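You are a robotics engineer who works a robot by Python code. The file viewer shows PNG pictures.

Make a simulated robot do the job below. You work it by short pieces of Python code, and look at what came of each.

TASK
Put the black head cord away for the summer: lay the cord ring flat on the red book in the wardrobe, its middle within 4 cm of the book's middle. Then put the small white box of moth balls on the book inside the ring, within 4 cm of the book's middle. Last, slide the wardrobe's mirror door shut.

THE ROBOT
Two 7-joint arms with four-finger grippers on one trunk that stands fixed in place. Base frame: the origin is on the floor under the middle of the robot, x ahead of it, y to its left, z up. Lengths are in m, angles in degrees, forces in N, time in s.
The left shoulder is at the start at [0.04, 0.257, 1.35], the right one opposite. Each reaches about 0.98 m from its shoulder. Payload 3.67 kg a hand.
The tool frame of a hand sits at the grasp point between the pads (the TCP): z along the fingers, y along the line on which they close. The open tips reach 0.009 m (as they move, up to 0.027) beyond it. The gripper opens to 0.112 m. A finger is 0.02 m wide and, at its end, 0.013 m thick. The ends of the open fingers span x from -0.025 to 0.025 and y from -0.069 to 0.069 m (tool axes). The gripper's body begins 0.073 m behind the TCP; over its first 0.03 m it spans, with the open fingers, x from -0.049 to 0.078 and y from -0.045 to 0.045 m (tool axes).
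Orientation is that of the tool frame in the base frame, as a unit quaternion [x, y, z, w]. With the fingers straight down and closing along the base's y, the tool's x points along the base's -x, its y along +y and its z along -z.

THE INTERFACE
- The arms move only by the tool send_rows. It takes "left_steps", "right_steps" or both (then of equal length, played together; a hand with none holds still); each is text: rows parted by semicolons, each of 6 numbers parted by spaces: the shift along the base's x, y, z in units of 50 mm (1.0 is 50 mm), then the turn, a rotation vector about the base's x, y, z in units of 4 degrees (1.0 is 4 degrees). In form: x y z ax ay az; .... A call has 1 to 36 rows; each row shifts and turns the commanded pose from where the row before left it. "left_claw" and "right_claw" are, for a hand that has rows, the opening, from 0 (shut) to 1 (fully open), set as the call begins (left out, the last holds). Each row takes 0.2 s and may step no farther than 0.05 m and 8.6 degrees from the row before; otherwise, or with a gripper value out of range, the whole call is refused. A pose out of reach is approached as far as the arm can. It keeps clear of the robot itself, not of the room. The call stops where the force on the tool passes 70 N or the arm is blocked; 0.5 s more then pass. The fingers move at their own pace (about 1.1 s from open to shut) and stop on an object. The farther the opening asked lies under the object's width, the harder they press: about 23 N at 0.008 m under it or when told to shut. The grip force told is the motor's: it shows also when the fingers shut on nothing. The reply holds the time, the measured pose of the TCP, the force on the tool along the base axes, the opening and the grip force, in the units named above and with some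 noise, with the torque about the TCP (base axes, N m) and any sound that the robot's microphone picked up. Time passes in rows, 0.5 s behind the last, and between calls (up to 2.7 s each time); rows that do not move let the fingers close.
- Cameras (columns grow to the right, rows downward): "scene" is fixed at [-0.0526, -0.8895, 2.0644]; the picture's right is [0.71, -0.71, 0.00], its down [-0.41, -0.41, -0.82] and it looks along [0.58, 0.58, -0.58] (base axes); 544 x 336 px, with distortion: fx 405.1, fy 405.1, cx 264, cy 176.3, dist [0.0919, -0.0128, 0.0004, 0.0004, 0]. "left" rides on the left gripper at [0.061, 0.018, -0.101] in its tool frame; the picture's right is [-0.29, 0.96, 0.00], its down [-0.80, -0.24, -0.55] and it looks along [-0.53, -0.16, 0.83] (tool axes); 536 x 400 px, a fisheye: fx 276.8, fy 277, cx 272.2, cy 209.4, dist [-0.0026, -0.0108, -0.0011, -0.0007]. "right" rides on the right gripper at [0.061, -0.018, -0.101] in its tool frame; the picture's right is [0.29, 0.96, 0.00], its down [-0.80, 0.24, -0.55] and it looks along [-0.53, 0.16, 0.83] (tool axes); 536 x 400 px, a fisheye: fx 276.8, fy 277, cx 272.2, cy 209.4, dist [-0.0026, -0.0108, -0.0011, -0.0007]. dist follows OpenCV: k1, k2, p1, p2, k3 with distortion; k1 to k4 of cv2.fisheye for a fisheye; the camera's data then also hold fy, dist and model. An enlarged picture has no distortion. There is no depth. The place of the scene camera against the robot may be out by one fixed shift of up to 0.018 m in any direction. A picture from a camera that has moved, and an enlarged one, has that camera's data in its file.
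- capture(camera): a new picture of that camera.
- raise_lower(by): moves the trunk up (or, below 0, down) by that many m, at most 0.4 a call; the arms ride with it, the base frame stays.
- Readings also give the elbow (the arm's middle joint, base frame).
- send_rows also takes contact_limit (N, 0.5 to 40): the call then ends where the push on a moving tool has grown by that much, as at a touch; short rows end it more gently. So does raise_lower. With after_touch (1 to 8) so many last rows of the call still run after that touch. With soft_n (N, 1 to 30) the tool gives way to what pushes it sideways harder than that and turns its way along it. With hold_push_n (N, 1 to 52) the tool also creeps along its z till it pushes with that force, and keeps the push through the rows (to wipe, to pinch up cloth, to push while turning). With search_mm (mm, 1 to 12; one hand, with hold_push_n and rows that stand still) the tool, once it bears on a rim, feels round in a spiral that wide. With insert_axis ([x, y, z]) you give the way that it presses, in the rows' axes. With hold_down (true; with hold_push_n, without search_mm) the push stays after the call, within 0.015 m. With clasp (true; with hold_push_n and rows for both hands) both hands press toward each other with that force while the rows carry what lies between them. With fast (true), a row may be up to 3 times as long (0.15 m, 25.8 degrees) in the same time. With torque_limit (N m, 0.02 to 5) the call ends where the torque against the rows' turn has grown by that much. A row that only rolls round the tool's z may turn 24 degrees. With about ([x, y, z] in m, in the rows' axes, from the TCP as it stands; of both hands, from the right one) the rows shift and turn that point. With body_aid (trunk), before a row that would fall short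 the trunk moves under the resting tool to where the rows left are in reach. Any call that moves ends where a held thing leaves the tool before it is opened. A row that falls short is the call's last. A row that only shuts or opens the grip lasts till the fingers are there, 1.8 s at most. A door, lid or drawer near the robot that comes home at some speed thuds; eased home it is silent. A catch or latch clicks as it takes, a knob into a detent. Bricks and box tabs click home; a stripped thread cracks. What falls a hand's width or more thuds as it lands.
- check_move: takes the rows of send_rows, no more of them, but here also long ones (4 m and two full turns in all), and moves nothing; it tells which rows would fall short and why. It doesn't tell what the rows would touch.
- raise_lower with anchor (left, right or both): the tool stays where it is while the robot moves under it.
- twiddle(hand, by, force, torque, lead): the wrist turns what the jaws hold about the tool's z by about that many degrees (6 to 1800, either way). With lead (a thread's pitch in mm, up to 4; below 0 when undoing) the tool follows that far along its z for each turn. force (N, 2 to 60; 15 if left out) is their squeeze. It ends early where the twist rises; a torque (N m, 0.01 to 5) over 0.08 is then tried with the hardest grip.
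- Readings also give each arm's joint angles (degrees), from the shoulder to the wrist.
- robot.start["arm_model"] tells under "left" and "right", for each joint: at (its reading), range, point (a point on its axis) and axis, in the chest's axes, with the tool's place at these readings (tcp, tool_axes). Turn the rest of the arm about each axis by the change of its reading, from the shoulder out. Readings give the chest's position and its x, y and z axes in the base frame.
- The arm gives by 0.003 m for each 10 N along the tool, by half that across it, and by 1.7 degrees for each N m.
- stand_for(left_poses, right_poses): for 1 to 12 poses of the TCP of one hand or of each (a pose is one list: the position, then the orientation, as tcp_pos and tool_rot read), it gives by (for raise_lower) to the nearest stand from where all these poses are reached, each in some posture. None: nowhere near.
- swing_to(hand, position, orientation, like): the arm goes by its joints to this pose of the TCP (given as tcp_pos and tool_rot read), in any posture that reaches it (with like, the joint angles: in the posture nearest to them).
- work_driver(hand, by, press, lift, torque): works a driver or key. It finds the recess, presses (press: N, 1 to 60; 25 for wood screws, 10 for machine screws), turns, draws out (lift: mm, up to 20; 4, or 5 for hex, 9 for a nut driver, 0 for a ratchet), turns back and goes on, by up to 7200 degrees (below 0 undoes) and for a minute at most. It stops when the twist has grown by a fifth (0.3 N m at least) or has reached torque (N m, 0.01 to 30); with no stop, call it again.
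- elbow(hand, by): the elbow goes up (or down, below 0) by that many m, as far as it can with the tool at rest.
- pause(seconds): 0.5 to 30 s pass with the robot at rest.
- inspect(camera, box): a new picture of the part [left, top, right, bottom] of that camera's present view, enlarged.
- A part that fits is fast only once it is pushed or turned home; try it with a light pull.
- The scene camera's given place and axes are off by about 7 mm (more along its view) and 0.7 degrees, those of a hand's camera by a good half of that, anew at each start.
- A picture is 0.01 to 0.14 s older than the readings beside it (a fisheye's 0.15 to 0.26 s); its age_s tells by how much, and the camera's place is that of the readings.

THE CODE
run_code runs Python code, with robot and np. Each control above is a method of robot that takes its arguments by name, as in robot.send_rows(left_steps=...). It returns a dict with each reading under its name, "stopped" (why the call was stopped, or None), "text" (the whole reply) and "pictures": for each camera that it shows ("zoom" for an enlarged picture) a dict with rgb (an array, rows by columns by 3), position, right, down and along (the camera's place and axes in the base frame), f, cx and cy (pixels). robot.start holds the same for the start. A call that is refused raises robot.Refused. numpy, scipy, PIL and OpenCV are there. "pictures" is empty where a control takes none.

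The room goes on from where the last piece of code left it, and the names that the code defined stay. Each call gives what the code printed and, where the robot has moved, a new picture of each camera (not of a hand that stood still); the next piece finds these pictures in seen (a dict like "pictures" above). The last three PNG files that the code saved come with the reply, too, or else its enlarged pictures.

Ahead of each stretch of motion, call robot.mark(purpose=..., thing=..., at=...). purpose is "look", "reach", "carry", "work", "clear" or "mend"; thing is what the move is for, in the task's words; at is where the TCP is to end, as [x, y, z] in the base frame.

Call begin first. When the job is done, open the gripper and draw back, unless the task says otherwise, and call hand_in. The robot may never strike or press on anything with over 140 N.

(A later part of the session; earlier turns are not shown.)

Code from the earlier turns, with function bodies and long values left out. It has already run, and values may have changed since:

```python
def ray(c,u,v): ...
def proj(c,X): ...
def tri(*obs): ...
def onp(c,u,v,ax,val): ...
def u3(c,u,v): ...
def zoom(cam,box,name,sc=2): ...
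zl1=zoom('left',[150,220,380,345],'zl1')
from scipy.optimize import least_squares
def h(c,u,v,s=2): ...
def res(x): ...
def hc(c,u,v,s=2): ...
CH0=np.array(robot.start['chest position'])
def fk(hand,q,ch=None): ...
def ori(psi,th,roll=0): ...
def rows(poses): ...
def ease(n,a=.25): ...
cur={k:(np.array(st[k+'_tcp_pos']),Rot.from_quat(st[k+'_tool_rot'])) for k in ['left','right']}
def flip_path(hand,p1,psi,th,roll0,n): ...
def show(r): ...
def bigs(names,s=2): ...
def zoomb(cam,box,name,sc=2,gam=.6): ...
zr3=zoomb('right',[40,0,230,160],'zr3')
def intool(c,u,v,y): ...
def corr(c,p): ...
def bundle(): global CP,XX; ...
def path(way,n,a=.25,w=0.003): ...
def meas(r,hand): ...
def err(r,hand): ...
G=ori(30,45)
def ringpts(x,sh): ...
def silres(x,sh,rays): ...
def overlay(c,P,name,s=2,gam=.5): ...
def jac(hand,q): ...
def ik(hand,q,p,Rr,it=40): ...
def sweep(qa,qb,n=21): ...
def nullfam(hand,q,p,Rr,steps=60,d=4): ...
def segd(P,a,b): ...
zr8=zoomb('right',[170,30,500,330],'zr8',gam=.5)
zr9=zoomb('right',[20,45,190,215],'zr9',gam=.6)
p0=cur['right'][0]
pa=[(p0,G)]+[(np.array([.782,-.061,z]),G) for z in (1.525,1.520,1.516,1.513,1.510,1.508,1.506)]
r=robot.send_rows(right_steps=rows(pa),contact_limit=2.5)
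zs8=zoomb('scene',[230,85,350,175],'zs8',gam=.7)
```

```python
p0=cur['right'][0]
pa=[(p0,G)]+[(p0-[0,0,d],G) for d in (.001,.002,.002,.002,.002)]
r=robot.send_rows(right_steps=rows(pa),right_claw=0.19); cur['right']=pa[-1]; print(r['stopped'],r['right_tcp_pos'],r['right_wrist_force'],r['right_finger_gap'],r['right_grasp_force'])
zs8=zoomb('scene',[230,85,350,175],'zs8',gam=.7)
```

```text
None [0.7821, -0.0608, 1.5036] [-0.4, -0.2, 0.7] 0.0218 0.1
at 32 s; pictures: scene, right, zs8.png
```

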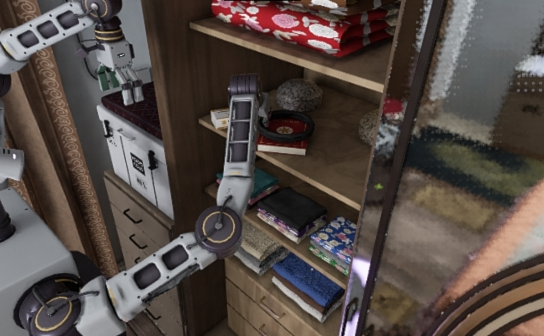

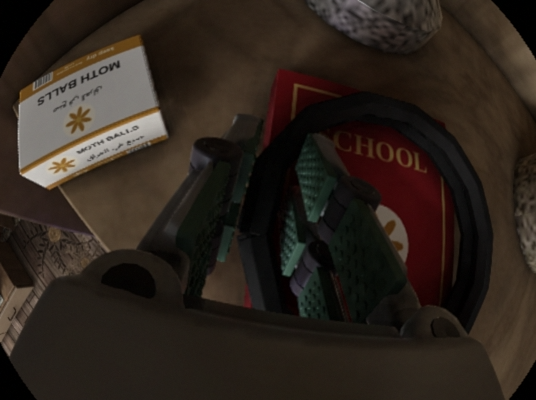

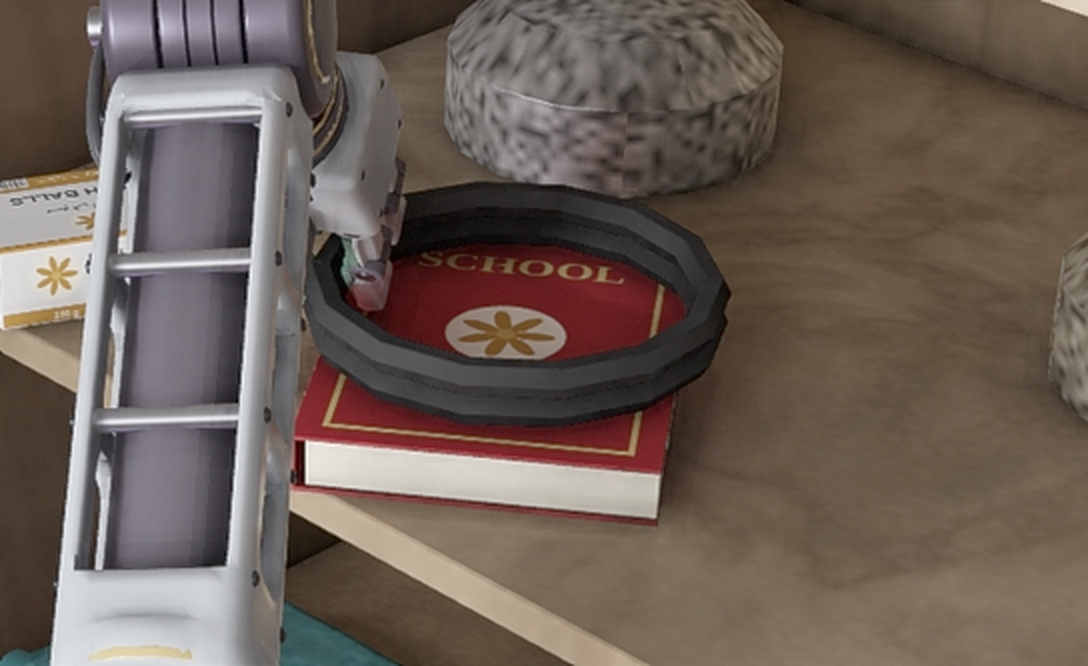

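```python
GB=ori(-10,50)
def gpts(gap):
    P=[]
    for sx in (-.027,.027):
        for sy in (-1,1):
            P+= [(sx,sy*(gap/2+.013),.027),(sx,sy*(gap/2+.023),-.015),(sx,sy*(gap/2+.023),-.035),(sx,sy*.05,-.073)]
    for x in (-.049,.078):
        for y in (-.045,.045):
            for z in (-.073,-.103,-.135): P.append((x,y,z))
    return np.array(P)
def armpts(hand,q,gap,ch):
    t,Rm,P,A=fk(hand,q,ch); g=gpts(gap)@Rm.T+t
    ax=A[5]; u=np.cross(ax,A[4]);u/=np.linalg.norm(u);v=np.cross(ax,u)
    a=np.linspace(0,2*np.pi,16,endpoint=False)
    w=np.vstack([P[5]+s*.04*ax+.036*(np.outer(np.cos(a),u)+np.outer(np.sin(a),v)) for s in (-1,1)])
    f=np.array([P[5]+(P[4]-P[5])*s+i*.04*ax+j*.035*u for s in np.linspace(.1,1.3,8) for i in (-1,1) for j in (-1,1)])
    return g,w,f
BOX={'wall':([.572,.1665,0],[1.3,.217,2.2]),'upper':([.70,-.6,1.741],[1.3,.17,1.757]),'shelf':([.70,-.6,1.425],[1.3,.17,1.441]),'mdoor':([.622,-1.3,.3],[.652,-.53,2.2]),'fdoor':([.584,-1.3,.3],[.612,-.607,2.2]),
     'lefthand':([.34,.02,1.61],[.47,.19,1.86])}
def bd(P,b): return np.linalg.norm(np.maximum(0,np.maximum(np.array(b[0])-P,P-np.array(b[1]))),axis=1).min()
def sim(pa,gap,q,keys=None):
    ch=np.array(r['chest position']); off=np.array(r['right_tcp_pos'])-fk('right',r['right_joint angles'],ch)[0]; best={}
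    for p,Rr in pa:
        q,e=ik('right',q,p-off-(ch-CH0),Rr)
        for nm,P in zip('gwf',armpts('right',q,gap,ch+off)):
            for k,b in BOX.items():
                if keys is None or k in keys: best[k,nm]=min(best.get((k,nm),9),round(bd(P,b),3))
    print(q.round(0),e,{k:v for k,v in best.items() if v<.05}); return q
p0=cur['right'][0]
U=p0+[-.017,-.010,.042]
pa1=path([cur['right'],(U,G)],5,a=.4)
PB=np.array([.738,.069,1.532]); GBp=np.array([.752,.068,1.481])
pa2=path([pa1[-1],(PB,GB)],10,a=.35)
pa3=path([pa2[-1],(GBp,GB)],5)
pa4=path([pa3[-1],((.752,.062,1.53),GB),((.775,.0,1.547),ori(-5,50)),((.820,-.126,1.547),ori(0,50)),((.820,-.126,1.506),ori(0,50))],14)
q=np.array(r['right_joint angles'])
for pa,gap in [(pa1,.05),(pa2,.103),(pa3,.103),(pa4,.067)]: q=sim(pa,gap,q)
print(robot.check_move(right_steps=rows(pa1+pa2[1:]+pa3[1:]+pa4[1:]))['text'])
```

```text
[ 108.   19.  -63.   57. -101.   82.   10.] 8.161929621053332e-08 {('upper', 'g'): np.float64(0.044), ('shelf', 'g'): np.float64(0.025), ('upper', 'w'): np.float64(0.028)}
[ 116.   -5.  -78.   48. -121.   90.   58.] 5.436178683870807e-07 {('wall', 'g'): np.float64(0.016), ('upper', 'g'): np.float64(0.044), ('wall', 'w'): np.float64(0.016), ('upper', 'w'): np.float64(0.028), ('lefthand', 'f'): np.float64(0.0)}
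[ 112.   -2.  -80.   53. -123.   88.   62.] 9.890764829378895e-08 {('wall', 'g'): np.float64(0.016), ('shelf', 'g'): np.float64(0.002), ('wall', 'w'): np.float64(0.016), ('lefthand', 'f'): np.float64(0.0)}
[ 108.   19.  -74.   58. -118.   78.   38.] 9.635976849775574e-08 {('wall', 'g'): np.float64(0.031), ('upper', 'g'): np.float64(0.047), ('shelf', 'g'): np.float64(0.002), ('wall', 'w'): np.float64(0.017), ('upper', 'w'): np.float64(0.021), ('lefthand', 'f'): np.float64(0.011)}
every row is in reach
at 32 s; pictures: scene
```

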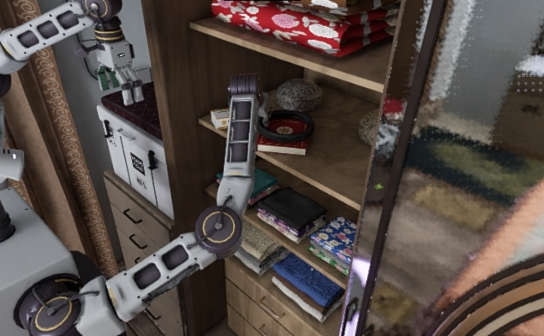

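```python
cur['left']=meas(r,'left')
pl=path([cur['left'],(cur['left'][0]+[0,.08,0],cur['left'][1])],6,a=.4)
pa1=[cur['right']]+path([cur['right'],(U,G)],5,a=.4)
ck=robot.check_move(right_steps=rows(pa1),left_steps=rows(pl))['text'];print(ck)
assert 'every row' in ck
robot.mark(purpose='clear',thing='black head cord ring',at=[float(v) for v in U])
r=robot.send_rows(right_steps=rows(pa1),left_steps=rows(pl),right_claw=0.42); cur['right']=pa1[-1]; cur['left']=pl[-1]
print(r['stopped'],r['right_tcp_pos'],r['right_wrist_force'],r['left_tcp_pos']); err(r,'right')
zr10=zoomb('right',[190,90,480,340],'zr10',gam=.5)
assert r['stopped'] is None and np.linalg.norm(r['right_wrist_force'])<2.5
robot.mark(purpose='reach',thing='small white box of moth balls',at=[0.752,0.068,1.481])
pa2=path([pa1[-1],((.745,.03,1.542),ori(0,49)),(PB,GB)],11,a=.4)
r=robot.send_rows(right_steps=rows(pa2),right_claw=0.92); cur['right']=pa2[-1]; show(r); err(r,'right')
zr11=zoomb('right',[130,90,430,330],'zr11',gam=.6)
zs9=zoomb('scene',[170,50,350,175],'zs9',gam=.7)
```

```text
every row is in reach
None [0.7653, -0.0715, 1.5461] [0.2, -0.2, -0.5] [0.4151, 0.1885, 1.6376]
right meas-cmd [ 0.0003 -0.0005  0.0001] [ 0.0146 -0.0533 -0.0071]
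stopped None
clock: 37.9
left_tcp_pos: [0.4146, 0.1888, 1.6358]
left_tool_rot: [0.0, 1.0, -0.001, 0.0]
left_wrist_force: [-0.4, 0.8, 0.9]
left_ft_torque: [0.0, -0.06, -0.02]
left_finger_gap: 0.1119
left_grasp_force: 0.1
left_joint angles: [168.7, 27.0, -128.9, 76.3, -28.6, 114.9, -141.3]
left_elbow: [0.1264, 0.3923, 1.6618]
right_tcp_pos: [0.7378, 0.0706, 1.5328]
right_tool_rot: [0.903, -0.078, 0.42, 0.037]
right_wrist_force: [0.2, 0.1, -0.8]
right_ft_torque: [0.0, 0.03, -0.02]
right_finger_gap: 0.1027
right_grasp_force: 0.0
right_joint angles: [116.0, -4.6, -78.0, 48.4, -121.3, 90.1, 58.4]
right_elbow: [0.3499, -0.1955, 1.5068]
right joints allow a turn about the tool's z of: [120.0, -230.0]
trunk travel left (down, up): [-0.466, 0.047]
chest position: [0.0051, 0.0013, 1.3514]
chest axes: [[1.0, 0.0, -0.0044], [0.0, 1.0, -0.0014], [0.0044, 0.0014, 1.0]]
right meas-cmd [-0.0002  0.0016  0.0008] [-0.0553  0.117   0.0914]
at 38 s; pictures: scene, right, left, zr10.png, zr11.png, zs9.png
```

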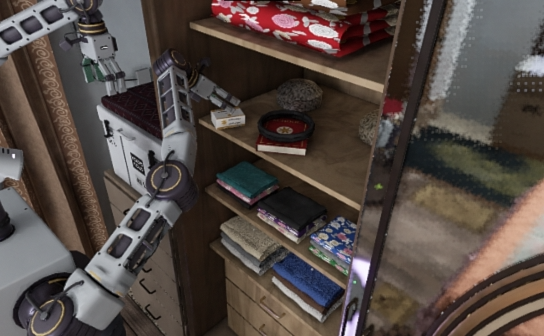

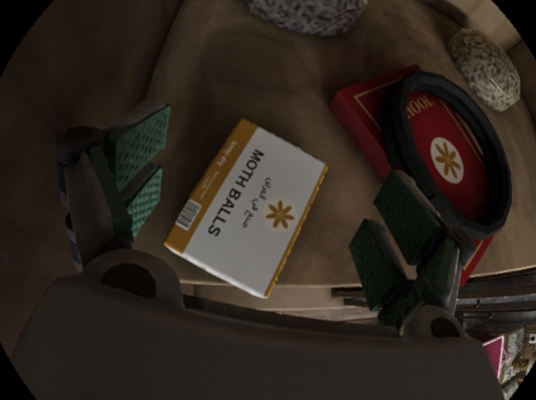

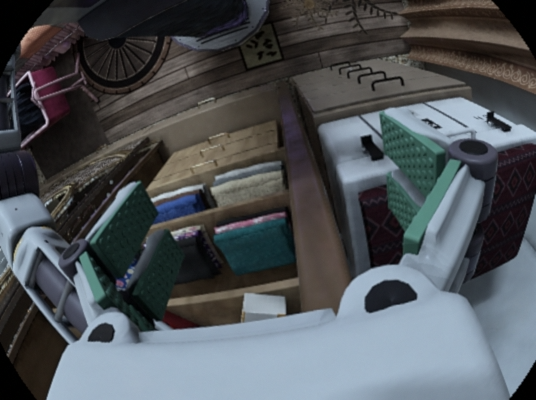

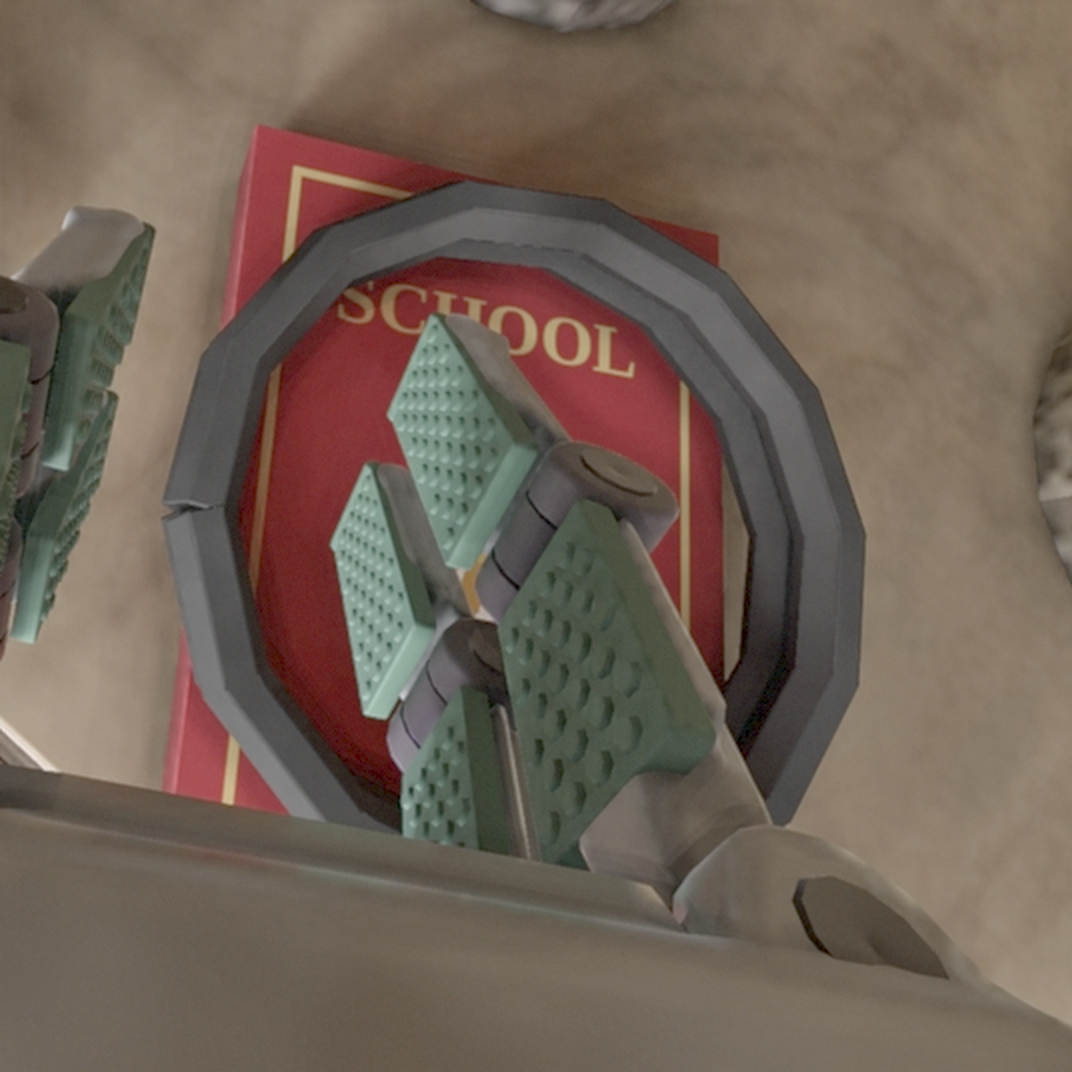

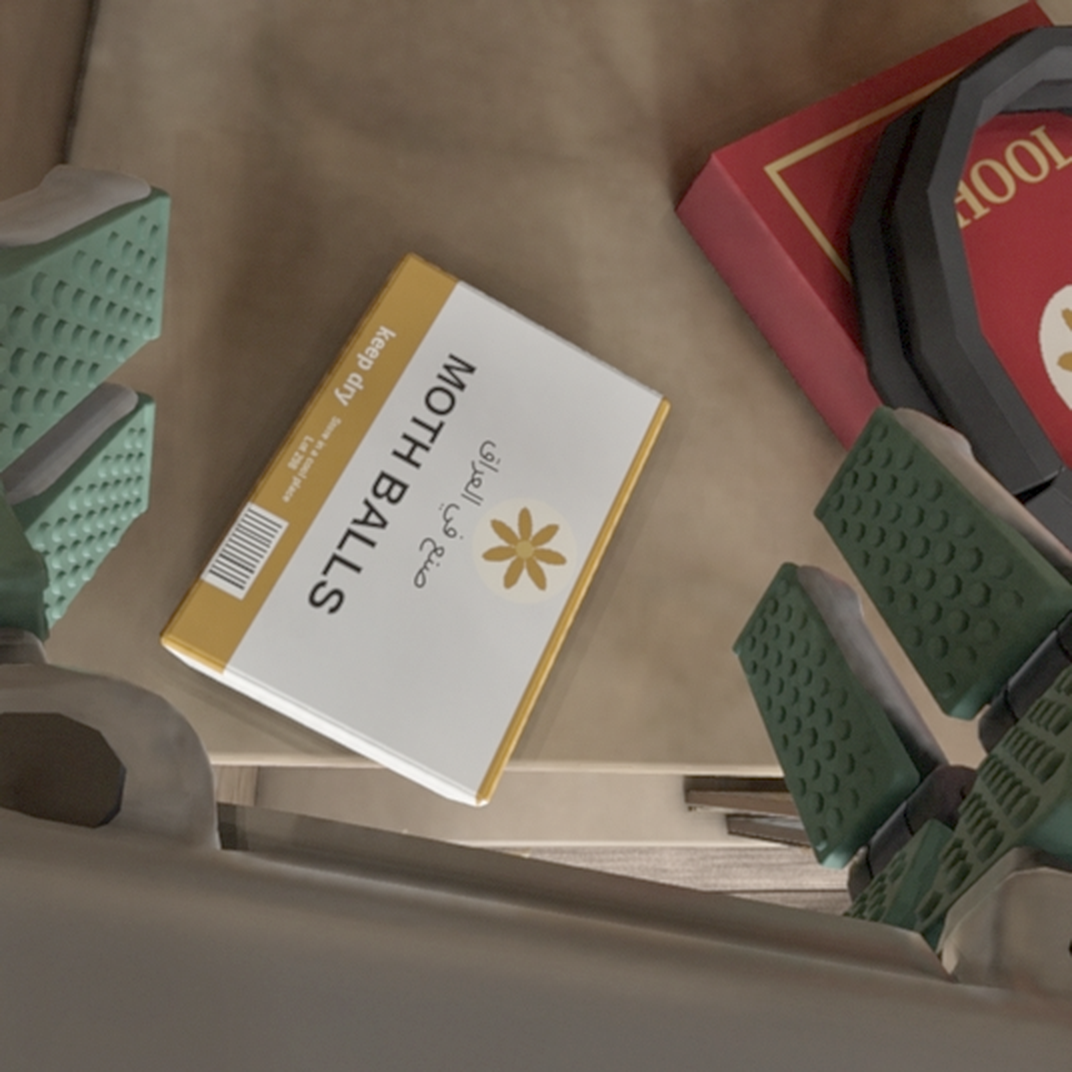

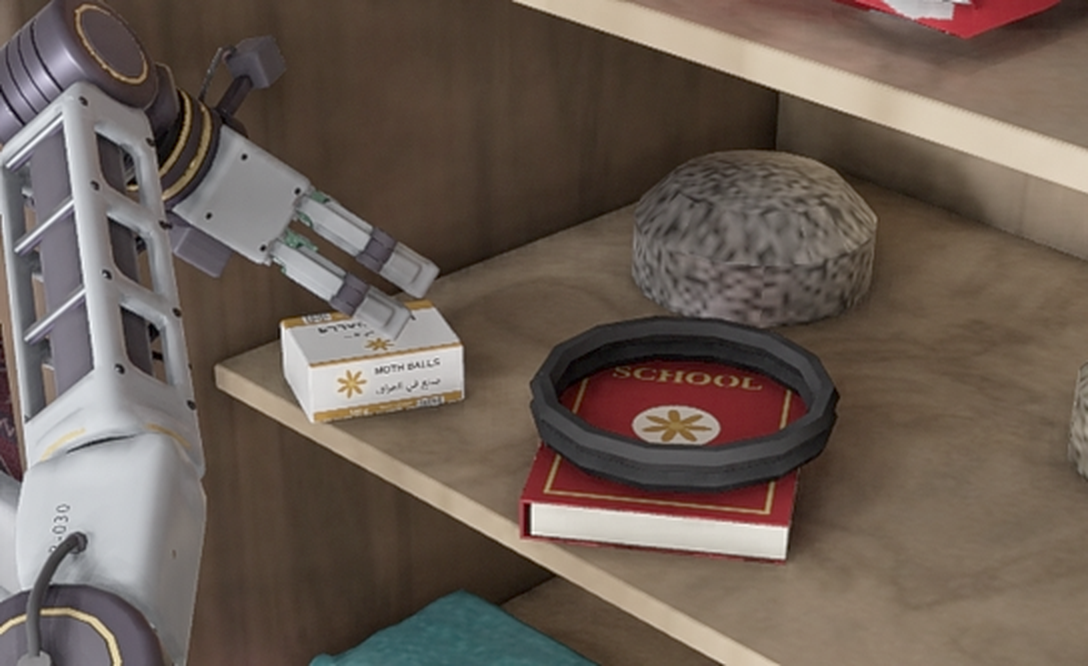

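```python
rv=[(192,507),(235,360),(335,248),(465,200),(597,214),(712,285),(795,400),(835,535),(828,672),(228,695)]
Qr=np.array([onp(*hc(zr10,*p),2,1.496) for p in rv]);f=least_squares(lambda x:np.hypot(Qr[:,0]-x[0],Qr[:,1]-x[1])-x[2],[.8,-.1,.08]);print('ring',f.x,f.fun); RC=f.x[:2]
print('book',onp(*hc(zr10,258,125),2,1.466),onp(*hc(zr10,718,236),2,1.466))
cs=[((483,800),(zr9,428,868),(zc,220,240)),((670,403),(zr9,985,718),(zc,460,206)),((411,254),(zr9,874,444),(zc,409,138)),((161,638),(zr9,327,540),(zc,178,171))]
BX=[]
for a,b,c in cs:
    X,e=tri(hc(zr11,*a),hc(*b),hc(*c));BX.append(X);print(X,e)
BX=np.array(BX);print(BX.mean(0),np.degrees(np.arctan2(*(BX[1]+BX[2]-BX[0]-BX[3])[1::-1])))
print('wall',onp(*hc(zr11,95,10),2,1.440),onp(*hc(zr11,68,150),2,1.440),onp(*hc(zr9,262,576),2,1.440),tri(hc(zr9,262,576),hc(zc,77,241),hc(zl1,932,453)))
```

```text
ring [ 0.8224 -0.1275  0.084 ] [ 0.0004 -0.0013 -0.0015 -0.0004  0.0014  0.0015 -0.     -0.0009 -0.0008
  0.0016]
book [ 0.8679 -0.0015  1.466 ] [ 0.9561 -0.1253  1.466 ]
[0.6941 0.0625 1.4808] [0.0006, 0.0007, 0.0007]
[0.7833 0.0205 1.4799] [0.0011, 0.0003, 0.0009]
[0.8115 0.0823 1.4801] [0.0005, 0.0003, 0.0006]
[0.7224 0.124  1.4802] [0.0005, 0.0005, 0.0009]
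[0.7528 0.0723 1.4803] -25.14693520315213
wall [0.9003 0.1701 1.44  ] [0.8539 0.1701 1.44  ] [0.7005 0.1699 1.44  ] (array([0.701 , 0.1671, 1.4412]), [0.001, 0.0011, 0.0003])
at 38 s; pictures: none, as the robot has not moved
```

```python
GBp=np.array([.753,.0695,1.481])
pa3=path([cur['right'],((.749,.0693,1.505),GB),(GBp,GB)],7,a=.35)
r=robot.send_rows(right_steps=rows(pa3),contact_limit=5); cur['right']=pa3[-1]; print(r['stopped'],r['right_tcp_pos'],r['right_wrist_force']); err(r,'right')
zr12=zoomb('right',[50,60,480,340],'zr12',gam=.6)
if r['stopped'] is None:
    r=robot.send_rows(right_steps=rows([cur['right']]*5),right_claw=0.53); show(r); err(r,'right')
    zr13=zoomb('right',[100,60,460,340],'zr13',gam=.6)
    zs9=zoomb('scene',[170,50,350,175],'zs9',gam=.7)
```

```text
None [0.7533, 0.0713, 1.4815] [-0.2, -0.1, 0.1]
right meas-cmd [0.0003 0.0018 0.0005] [-0.0553  0.117   0.0914]
stopped None
clock: 41.8
left_tcp_pos: [0.4143, 0.1884, 1.6359]
left_tool_rot: [0.0, 1.0, -0.001, 0.0]
left_wrist_force: [-0.8, 0.4, 0.5]
left_mean force: [0.1, -0.1, -0.17]
left_ft_torque: [-0.02, -0.01, -0.03]
left_finger_gap: 0.1119
left_grasp_force: 0.1
left_joint angles: [168.6, 27.0, -128.9, 76.3, -28.6, 114.9, -141.3]
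left_elbow: [0.1264, 0.3923, 1.6618]
right_tcp_pos: [0.7527, 0.0695, 1.4833]
right_tool_rot: [0.903, -0.079, 0.42, 0.037]
right_wrist_force: [-0.9, 0.1, 2.7]
right_mean force: [-0.45, -0.32, 2.41]
right_ft_torque: [0.02, -0.03, -0.03]
right_finger_gap: 0.0696
right_grasp_force: 20.7
right_joint angles: [112.0, -2.8, -80.2, 52.5, -123.0, 88.0, 62.0]
right_elbow: [0.3641, -0.2082, 1.4817]
right joints allow a turn about the tool's z of: [120.0, -230.0]
trunk travel left (down, up): [-0.466, 0.047]
chest position: [0.0046, 0.0008, 1.3514]
chest axes: [[1.0, 0.0, -0.004], [0.0, 1.0, -0.0011], [0.004, 0.0011, 1.0]]
right meas-cmd [-0.0003  0.      0.0023] [-0.007   0.1128 -0.0121]
at 42 s; pictures: scene, right, zr12.png, zr13.png, zs9.png
```

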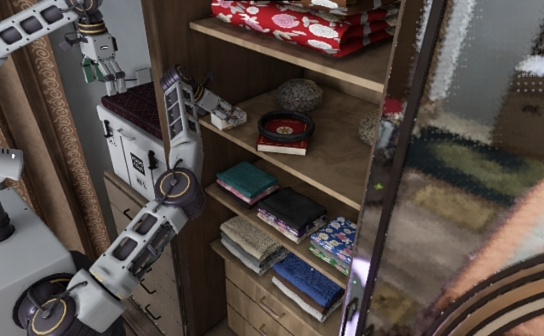

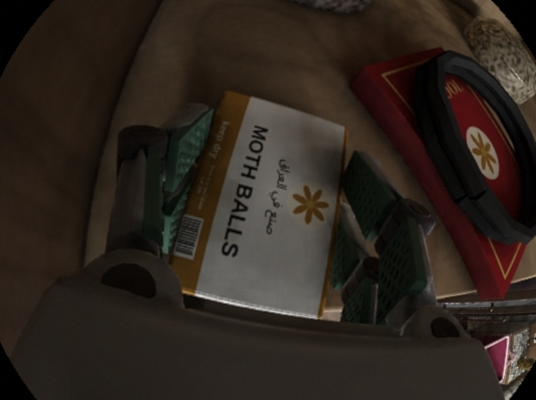

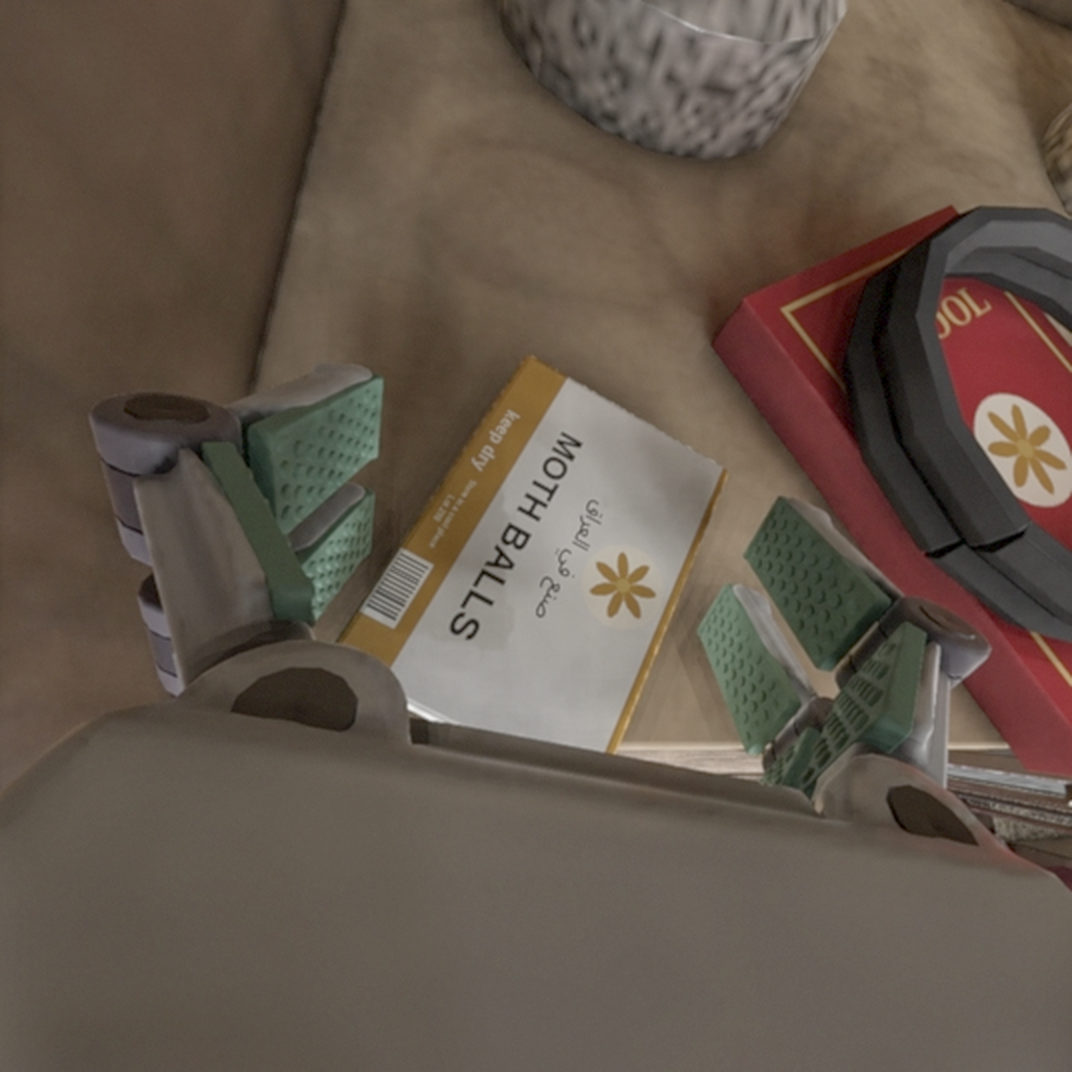

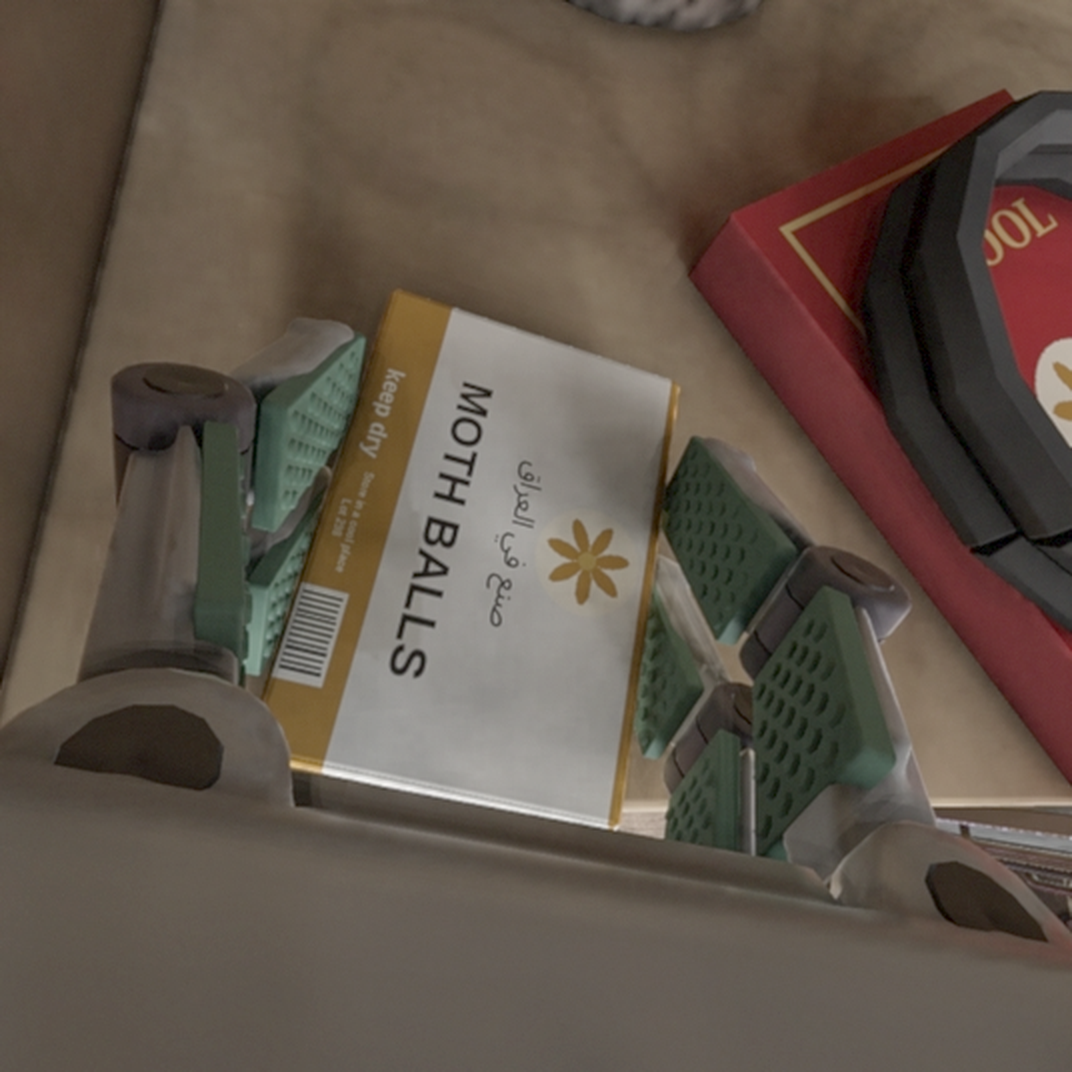

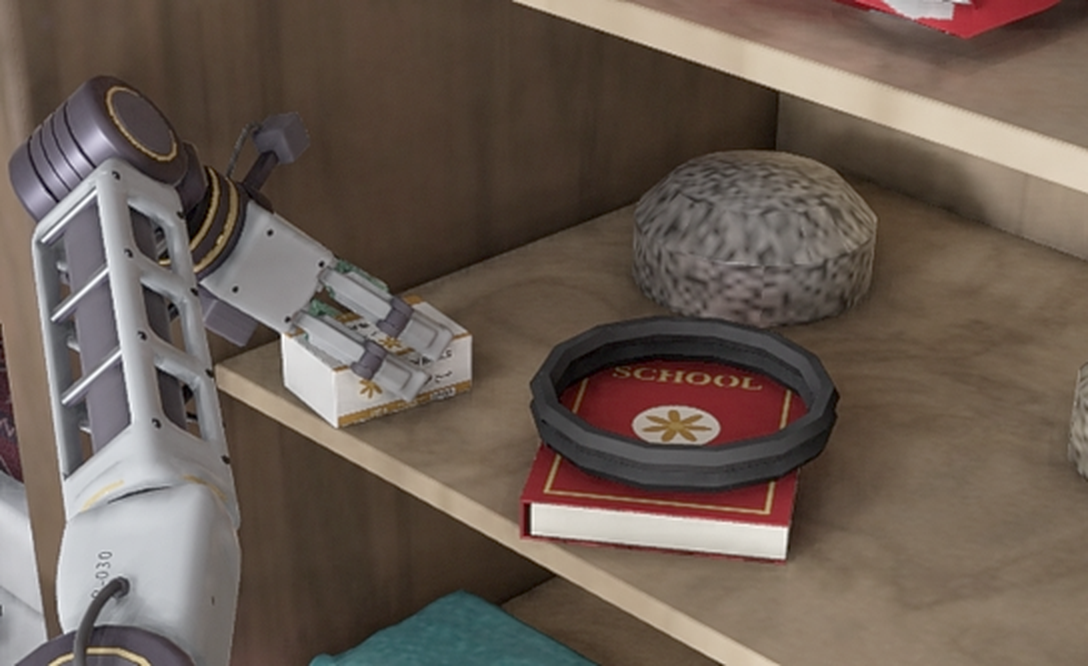

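```python
tp,Rt=meas(r,'right')
cn=np.array([onp(*hc(zr13,*p),2,1.4803) for p in [(397,290),(679,385),(618,826)]]); bc=(cn[0]+cn[2])/2; print(cn,bc,bc-tp)
boxT=Rt.inv().apply(np.r_[bc[:2],1.441]-tp)
GP=ori(0,50); Tb=np.array([.8228,-.1268,1.4665])-GP.apply(boxT); print('place tcp',Tb)
pa4=path([cur['right'],((.753,.064,1.525),GB),((.768,.025,1.548),ori(-7,50)),((.808,-.095,1.548),ori(-1,50)),(np.r_[Tb[:2],1.543],GP)],16,a=.3)
q=sim(pa4,.07,np.array(r['right_joint angles']),keys=['wall','upper'])
ck=robot.check_move(right_steps=rows(pa4))['text'];print(ck)
assert 'every row' in ck
robot.mark(purpose='carry',thing='small white box of moth balls',at=[float(v) for v in Tb])
r=robot.send_rows(right_steps=rows(pa4)); cur['right']=pa4[-1]; show(r); err(r,'right')
zr14=zoomb('right',[100,60,460,340],'zr14',gam=.6)
zs9=zoomb('scene',[170,50,350,175],'zs9',gam=.7)
```

```text
[[0.8097 0.0938 1.4803]
 [0.7964 0.0279 1.4803]
 [0.7009 0.047  1.4803]] [0.7553 0.0704 1.4803] [ 0.0026  0.0009 -0.003 ]
place tcp [ 0.8203 -0.1282  1.5088]
[ 112.   16.  -74.   52. -116.   79.   34.] 6.812318828063492e-06 {('wall', 'g'): np.float64(0.029), ('upper', 'g'): np.float64(0.046), ('wall', 'w'): np.float64(0.016), ('upper', 'w'): np.float64(0.023)}
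every row is in reach
stopped None
clock: 46.1
left_tcp_pos: [0.4154, 0.1866, 1.6364]
left_tool_rot: [0.0, 1.0, -0.001, 0.0]
left_wrist_force: [0.2, 0.1, -0.7]
left_ft_torque: [0.02, 0.0, -0.01]
left_finger_gap: 0.1119
left_grasp_force: 0.1
left_joint angles: [168.7, 27.1, -128.8, 76.4, -28.6, 114.9, -141.3]
left_elbow: [0.122, 0.3965, 1.66]
right_tcp_pos: [0.8222, -0.1274, 1.544]
right_tool_rot: [0.906, -0.002, 0.424, 0.003]
right_wrist_force: [-1.1, -0.7, -1.6]
right_ft_torque: [0.0, 0.0, -0.01]
right_finger_gap: 0.0696
right_grasp_force: 20.8
right_joint angles: [112.0, 16.2, -74.5, 52.2, -116.0, 78.9, 34.9]
right_elbow: [0.3592, -0.323, 1.4829]
right joints allow a turn about the tool's z of: [140.0, -200.0]
trunk travel left (down, up): [-0.466, 0.047]
chest position: [0.0063, 0.0018, 1.3505]
chest axes: [[1.0, 0.0, -0.0048], [0.0, 1.0, -0.0003], [0.0048, 0.0003, 1.0]]
right meas-cmd [0.0019 0.0008 0.001 ] [-0.2146 -0.1584 -0.3529]
at 46 s; pictures: scene, right, zr14.png, zs9.png
```

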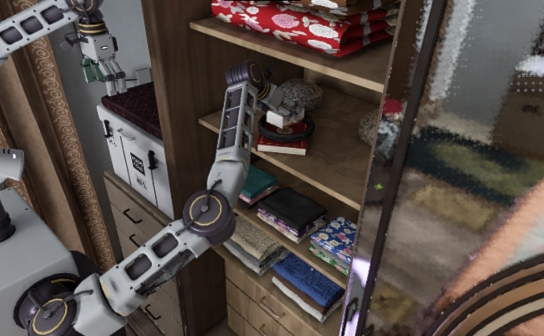

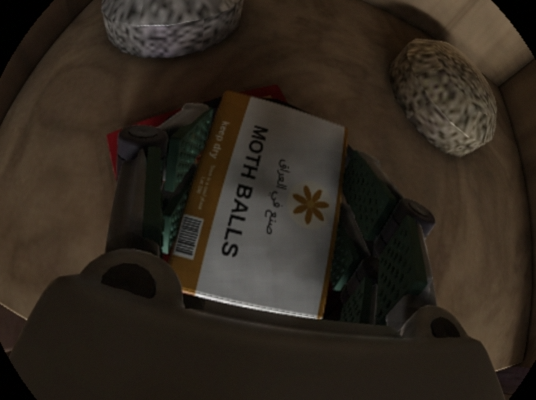

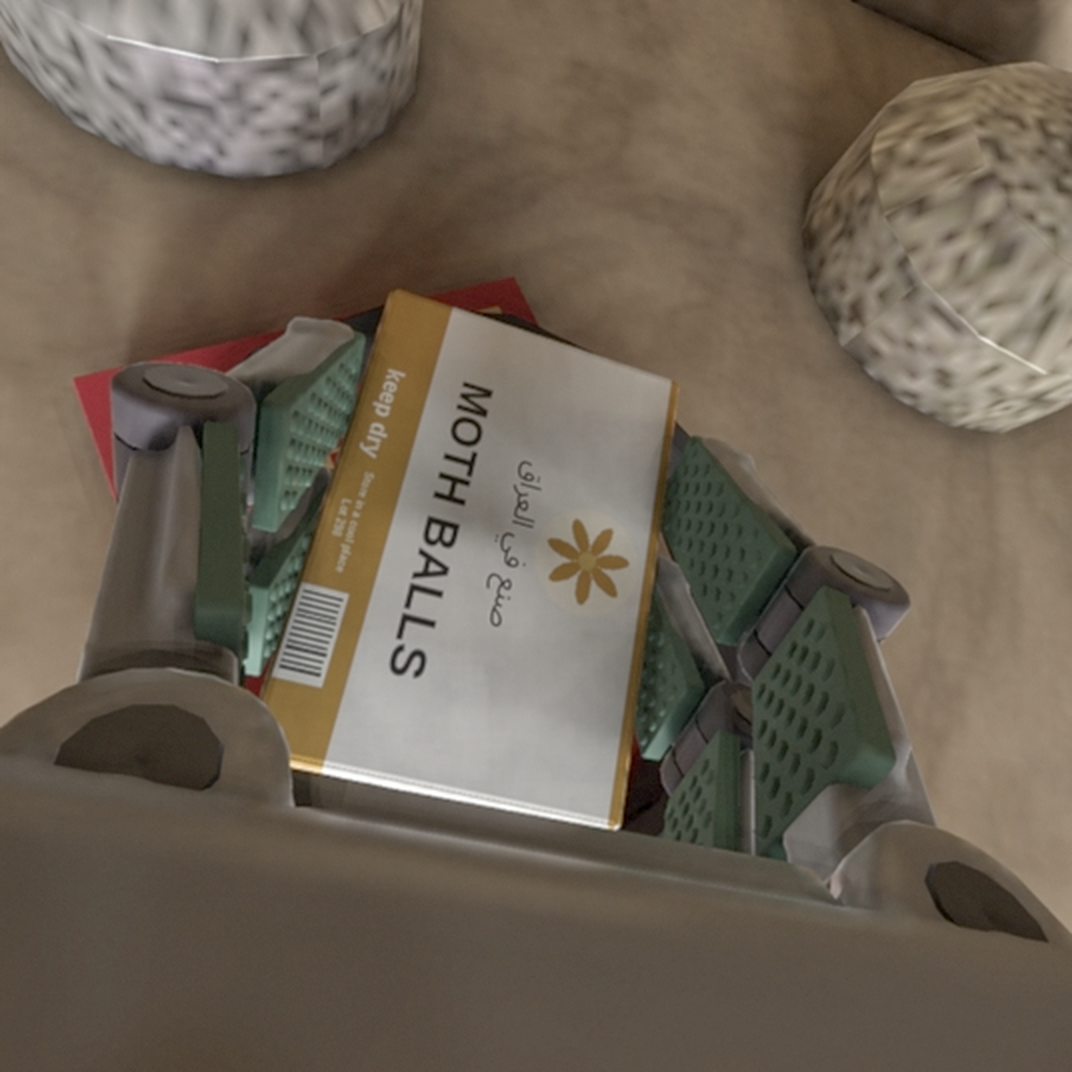

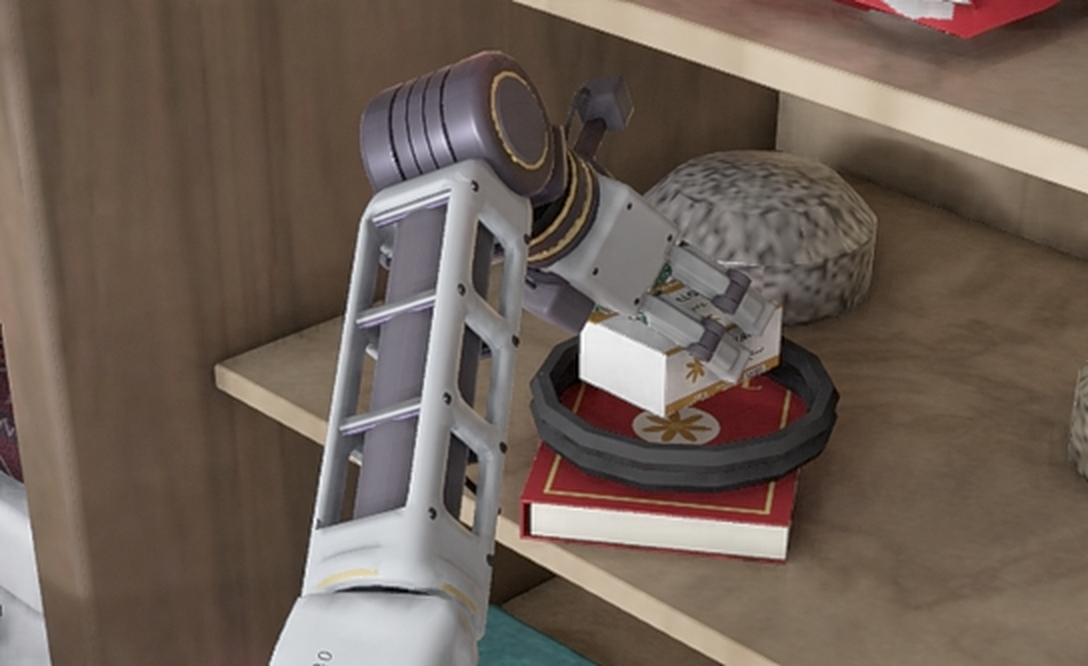

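```python
xy=cur['right'][0][:2]+[-.001,0]
pa=[cur['right']]+[(np.r_[xy,z],GP) for z in (1.538,1.533,1.528,1.523,1.518,1.514,1.511,1.5085,1.5065,1.5045,1.5025)]
r=robot.send_rows(right_steps=rows(pa),contact_limit=3); show(r); cur['right']=pa[-1]; err(r,'right')
zs9=zoomb('scene',[230,70,350,170],'zs9',gam=.7)
```

```text
stopped stopped in row 10 (right hand): the force on the tool changed by as much as was asked; the commanded pose now lies on the row's line, as far along as the tool got
clock: 48.6
left_tcp_pos: [0.4154, 0.1866, 1.6364]
left_tool_rot: [0.0, 1.0, -0.001, 0.0]
left_wrist_force: [0.5, -0.2, 0.5]
left_ft_torque: [-0.02, 0.0, 0.01]
left_finger_gap: 0.1119
left_grasp_force: 0.1
left_joint angles: [168.7, 27.1, -128.8, 76.4, -28.6, 114.9, -141.3]
left_elbow: [0.1235, 0.3933, 1.6632]
right_tcp_pos: [0.8206, -0.1272, 1.5093]
right_tool_rot: [0.906, -0.001, 0.424, 0.002]
right_wrist_force: [1.1, -0.5, -0.2]
right_ft_torque: [0.03, 0.02, -0.03]
right_finger_gap: 0.0696
right_grasp_force: 20.8
right_joint angles: [109.1, 19.5, -75.4, 58.7, -117.1, 77.9, 38.4]
right_elbow: [0.3601, -0.3445, 1.4643]
right joints allow a turn about the tool's z of: [140.0, -210.0]
trunk travel left (down, up): [-0.466, 0.047]
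chest position: [0.0063, 0.0017, 1.3505]
chest axes: [[1.0, 0.0, -0.0048], [0.0, 1.0, -0.0003], [0.0048, 0.0003, 1.0]]
stopped in row 10 (right hand): the force on the tool changed by as much as was asked; the commanded pose now lies on the row's line, as far along as the tool got
right meas-cmd [0.0013 0.001  0.0068] [-0.1592 -0.1584 -0.2007]
at 49 s; pictures: scene, right, zs9.png
```

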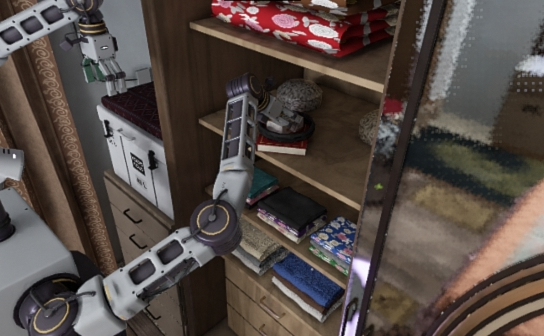

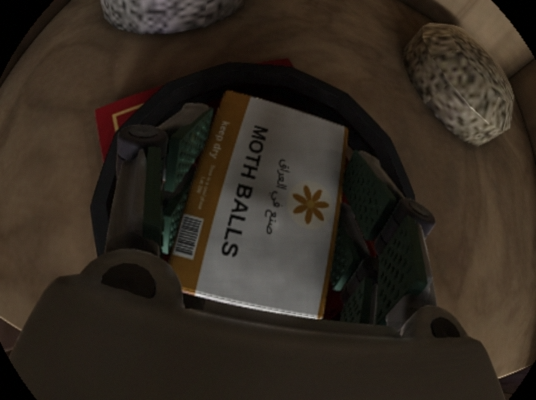

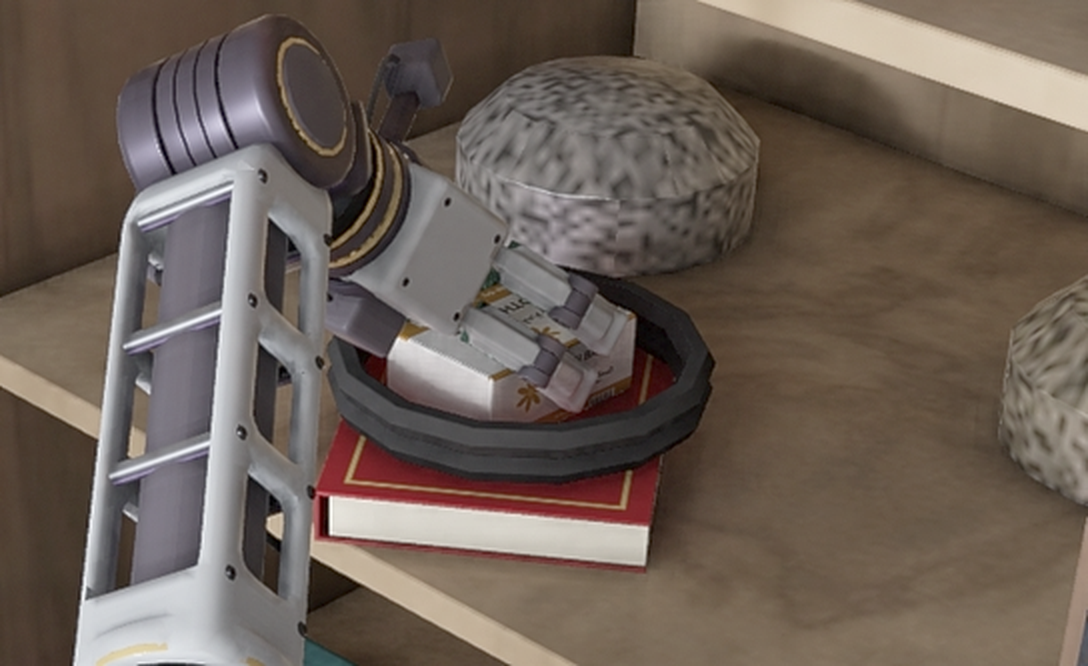

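```python
cur['right']=(np.array(r['right_tcp_pos'])-[.001,.001,.001],GP); p0=cur['right'][0]
U=p0+[-.045,0,.045]
robot.mark(purpose='clear',thing='small white box of moth balls',at=[float(v) for v in U])
pa=[cur['right']]*2+path([cur['right'],(p0+[-.012,0,.03],GP),(U,GP)],6,a=.35)
q=sim(pa,.086,np.array(r['right_joint angles']),keys=['wall','upper'])
r=robot.send_rows(right_steps=rows(pa),right_claw=0.77); cur['right']=pa[-1]; show(r); err(r,'right')
zr15=zoomb('right',[130,30,450,300],'zr15',gam=.55)
zs10=zoomb('scene',[230,70,350,170],'zs10',gam=.7)
```

```text
[ 113.   22.  -74.   65. -115.   84.   40.] 1.1248368647631679e-07 {('upper', 'g'): np.float64(0.041), ('upper', 'w'): np.float64(0.034)}
stopped None
clock: 50.8
left_tcp_pos: [0.415, 0.1864, 1.6365]
left_tool_rot: [0.0, 1.0, -0.001, 0.0]
left_wrist_force: [0.0, 0.3, -0.1]
left_ft_torque: [-0.01, -0.02, -0.03]
left_finger_gap: 0.1119
left_grasp_force: 0.1
left_joint angles: [168.6, 27.0, -128.8, 76.3, -28.6, 114.9, -141.3]
left_elbow: [0.1235, 0.3933, 1.6632]
right_tcp_pos: [0.7722, -0.1269, 1.5551]
right_tool_rot: [0.906, -0.001, 0.424, 0.002]
right_wrist_force: [0.9, 0.0, 0.8]
right_ft_torque: [0.02, 0.01, -0.03]
right_finger_gap: 0.0861
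right_grasp_force: 0.1
right_joint angles: [112.7, 22.3, -73.7, 64.8, -115.4, 83.9, 40.3]
right_elbow: [0.3462, -0.3608, 1.4842]
right joints allow a turn about the tool's z of: [140.0, -210.0]
trunk travel left (down, up): [-0.466, 0.047]
chest position: [0.0063, 0.0011, 1.3506]
chest axes: [[1.0, 0.0, -0.0043], [0.0, 1.0, -0.0001], [0.0043, 0.0001, 1.0]]
right meas-cmd [-0.0024  0.0013  0.0018] [-0.1592 -0.1584 -0.2007]
at 51 s; pictures: scene, right, zr15.png, zs10.png
```

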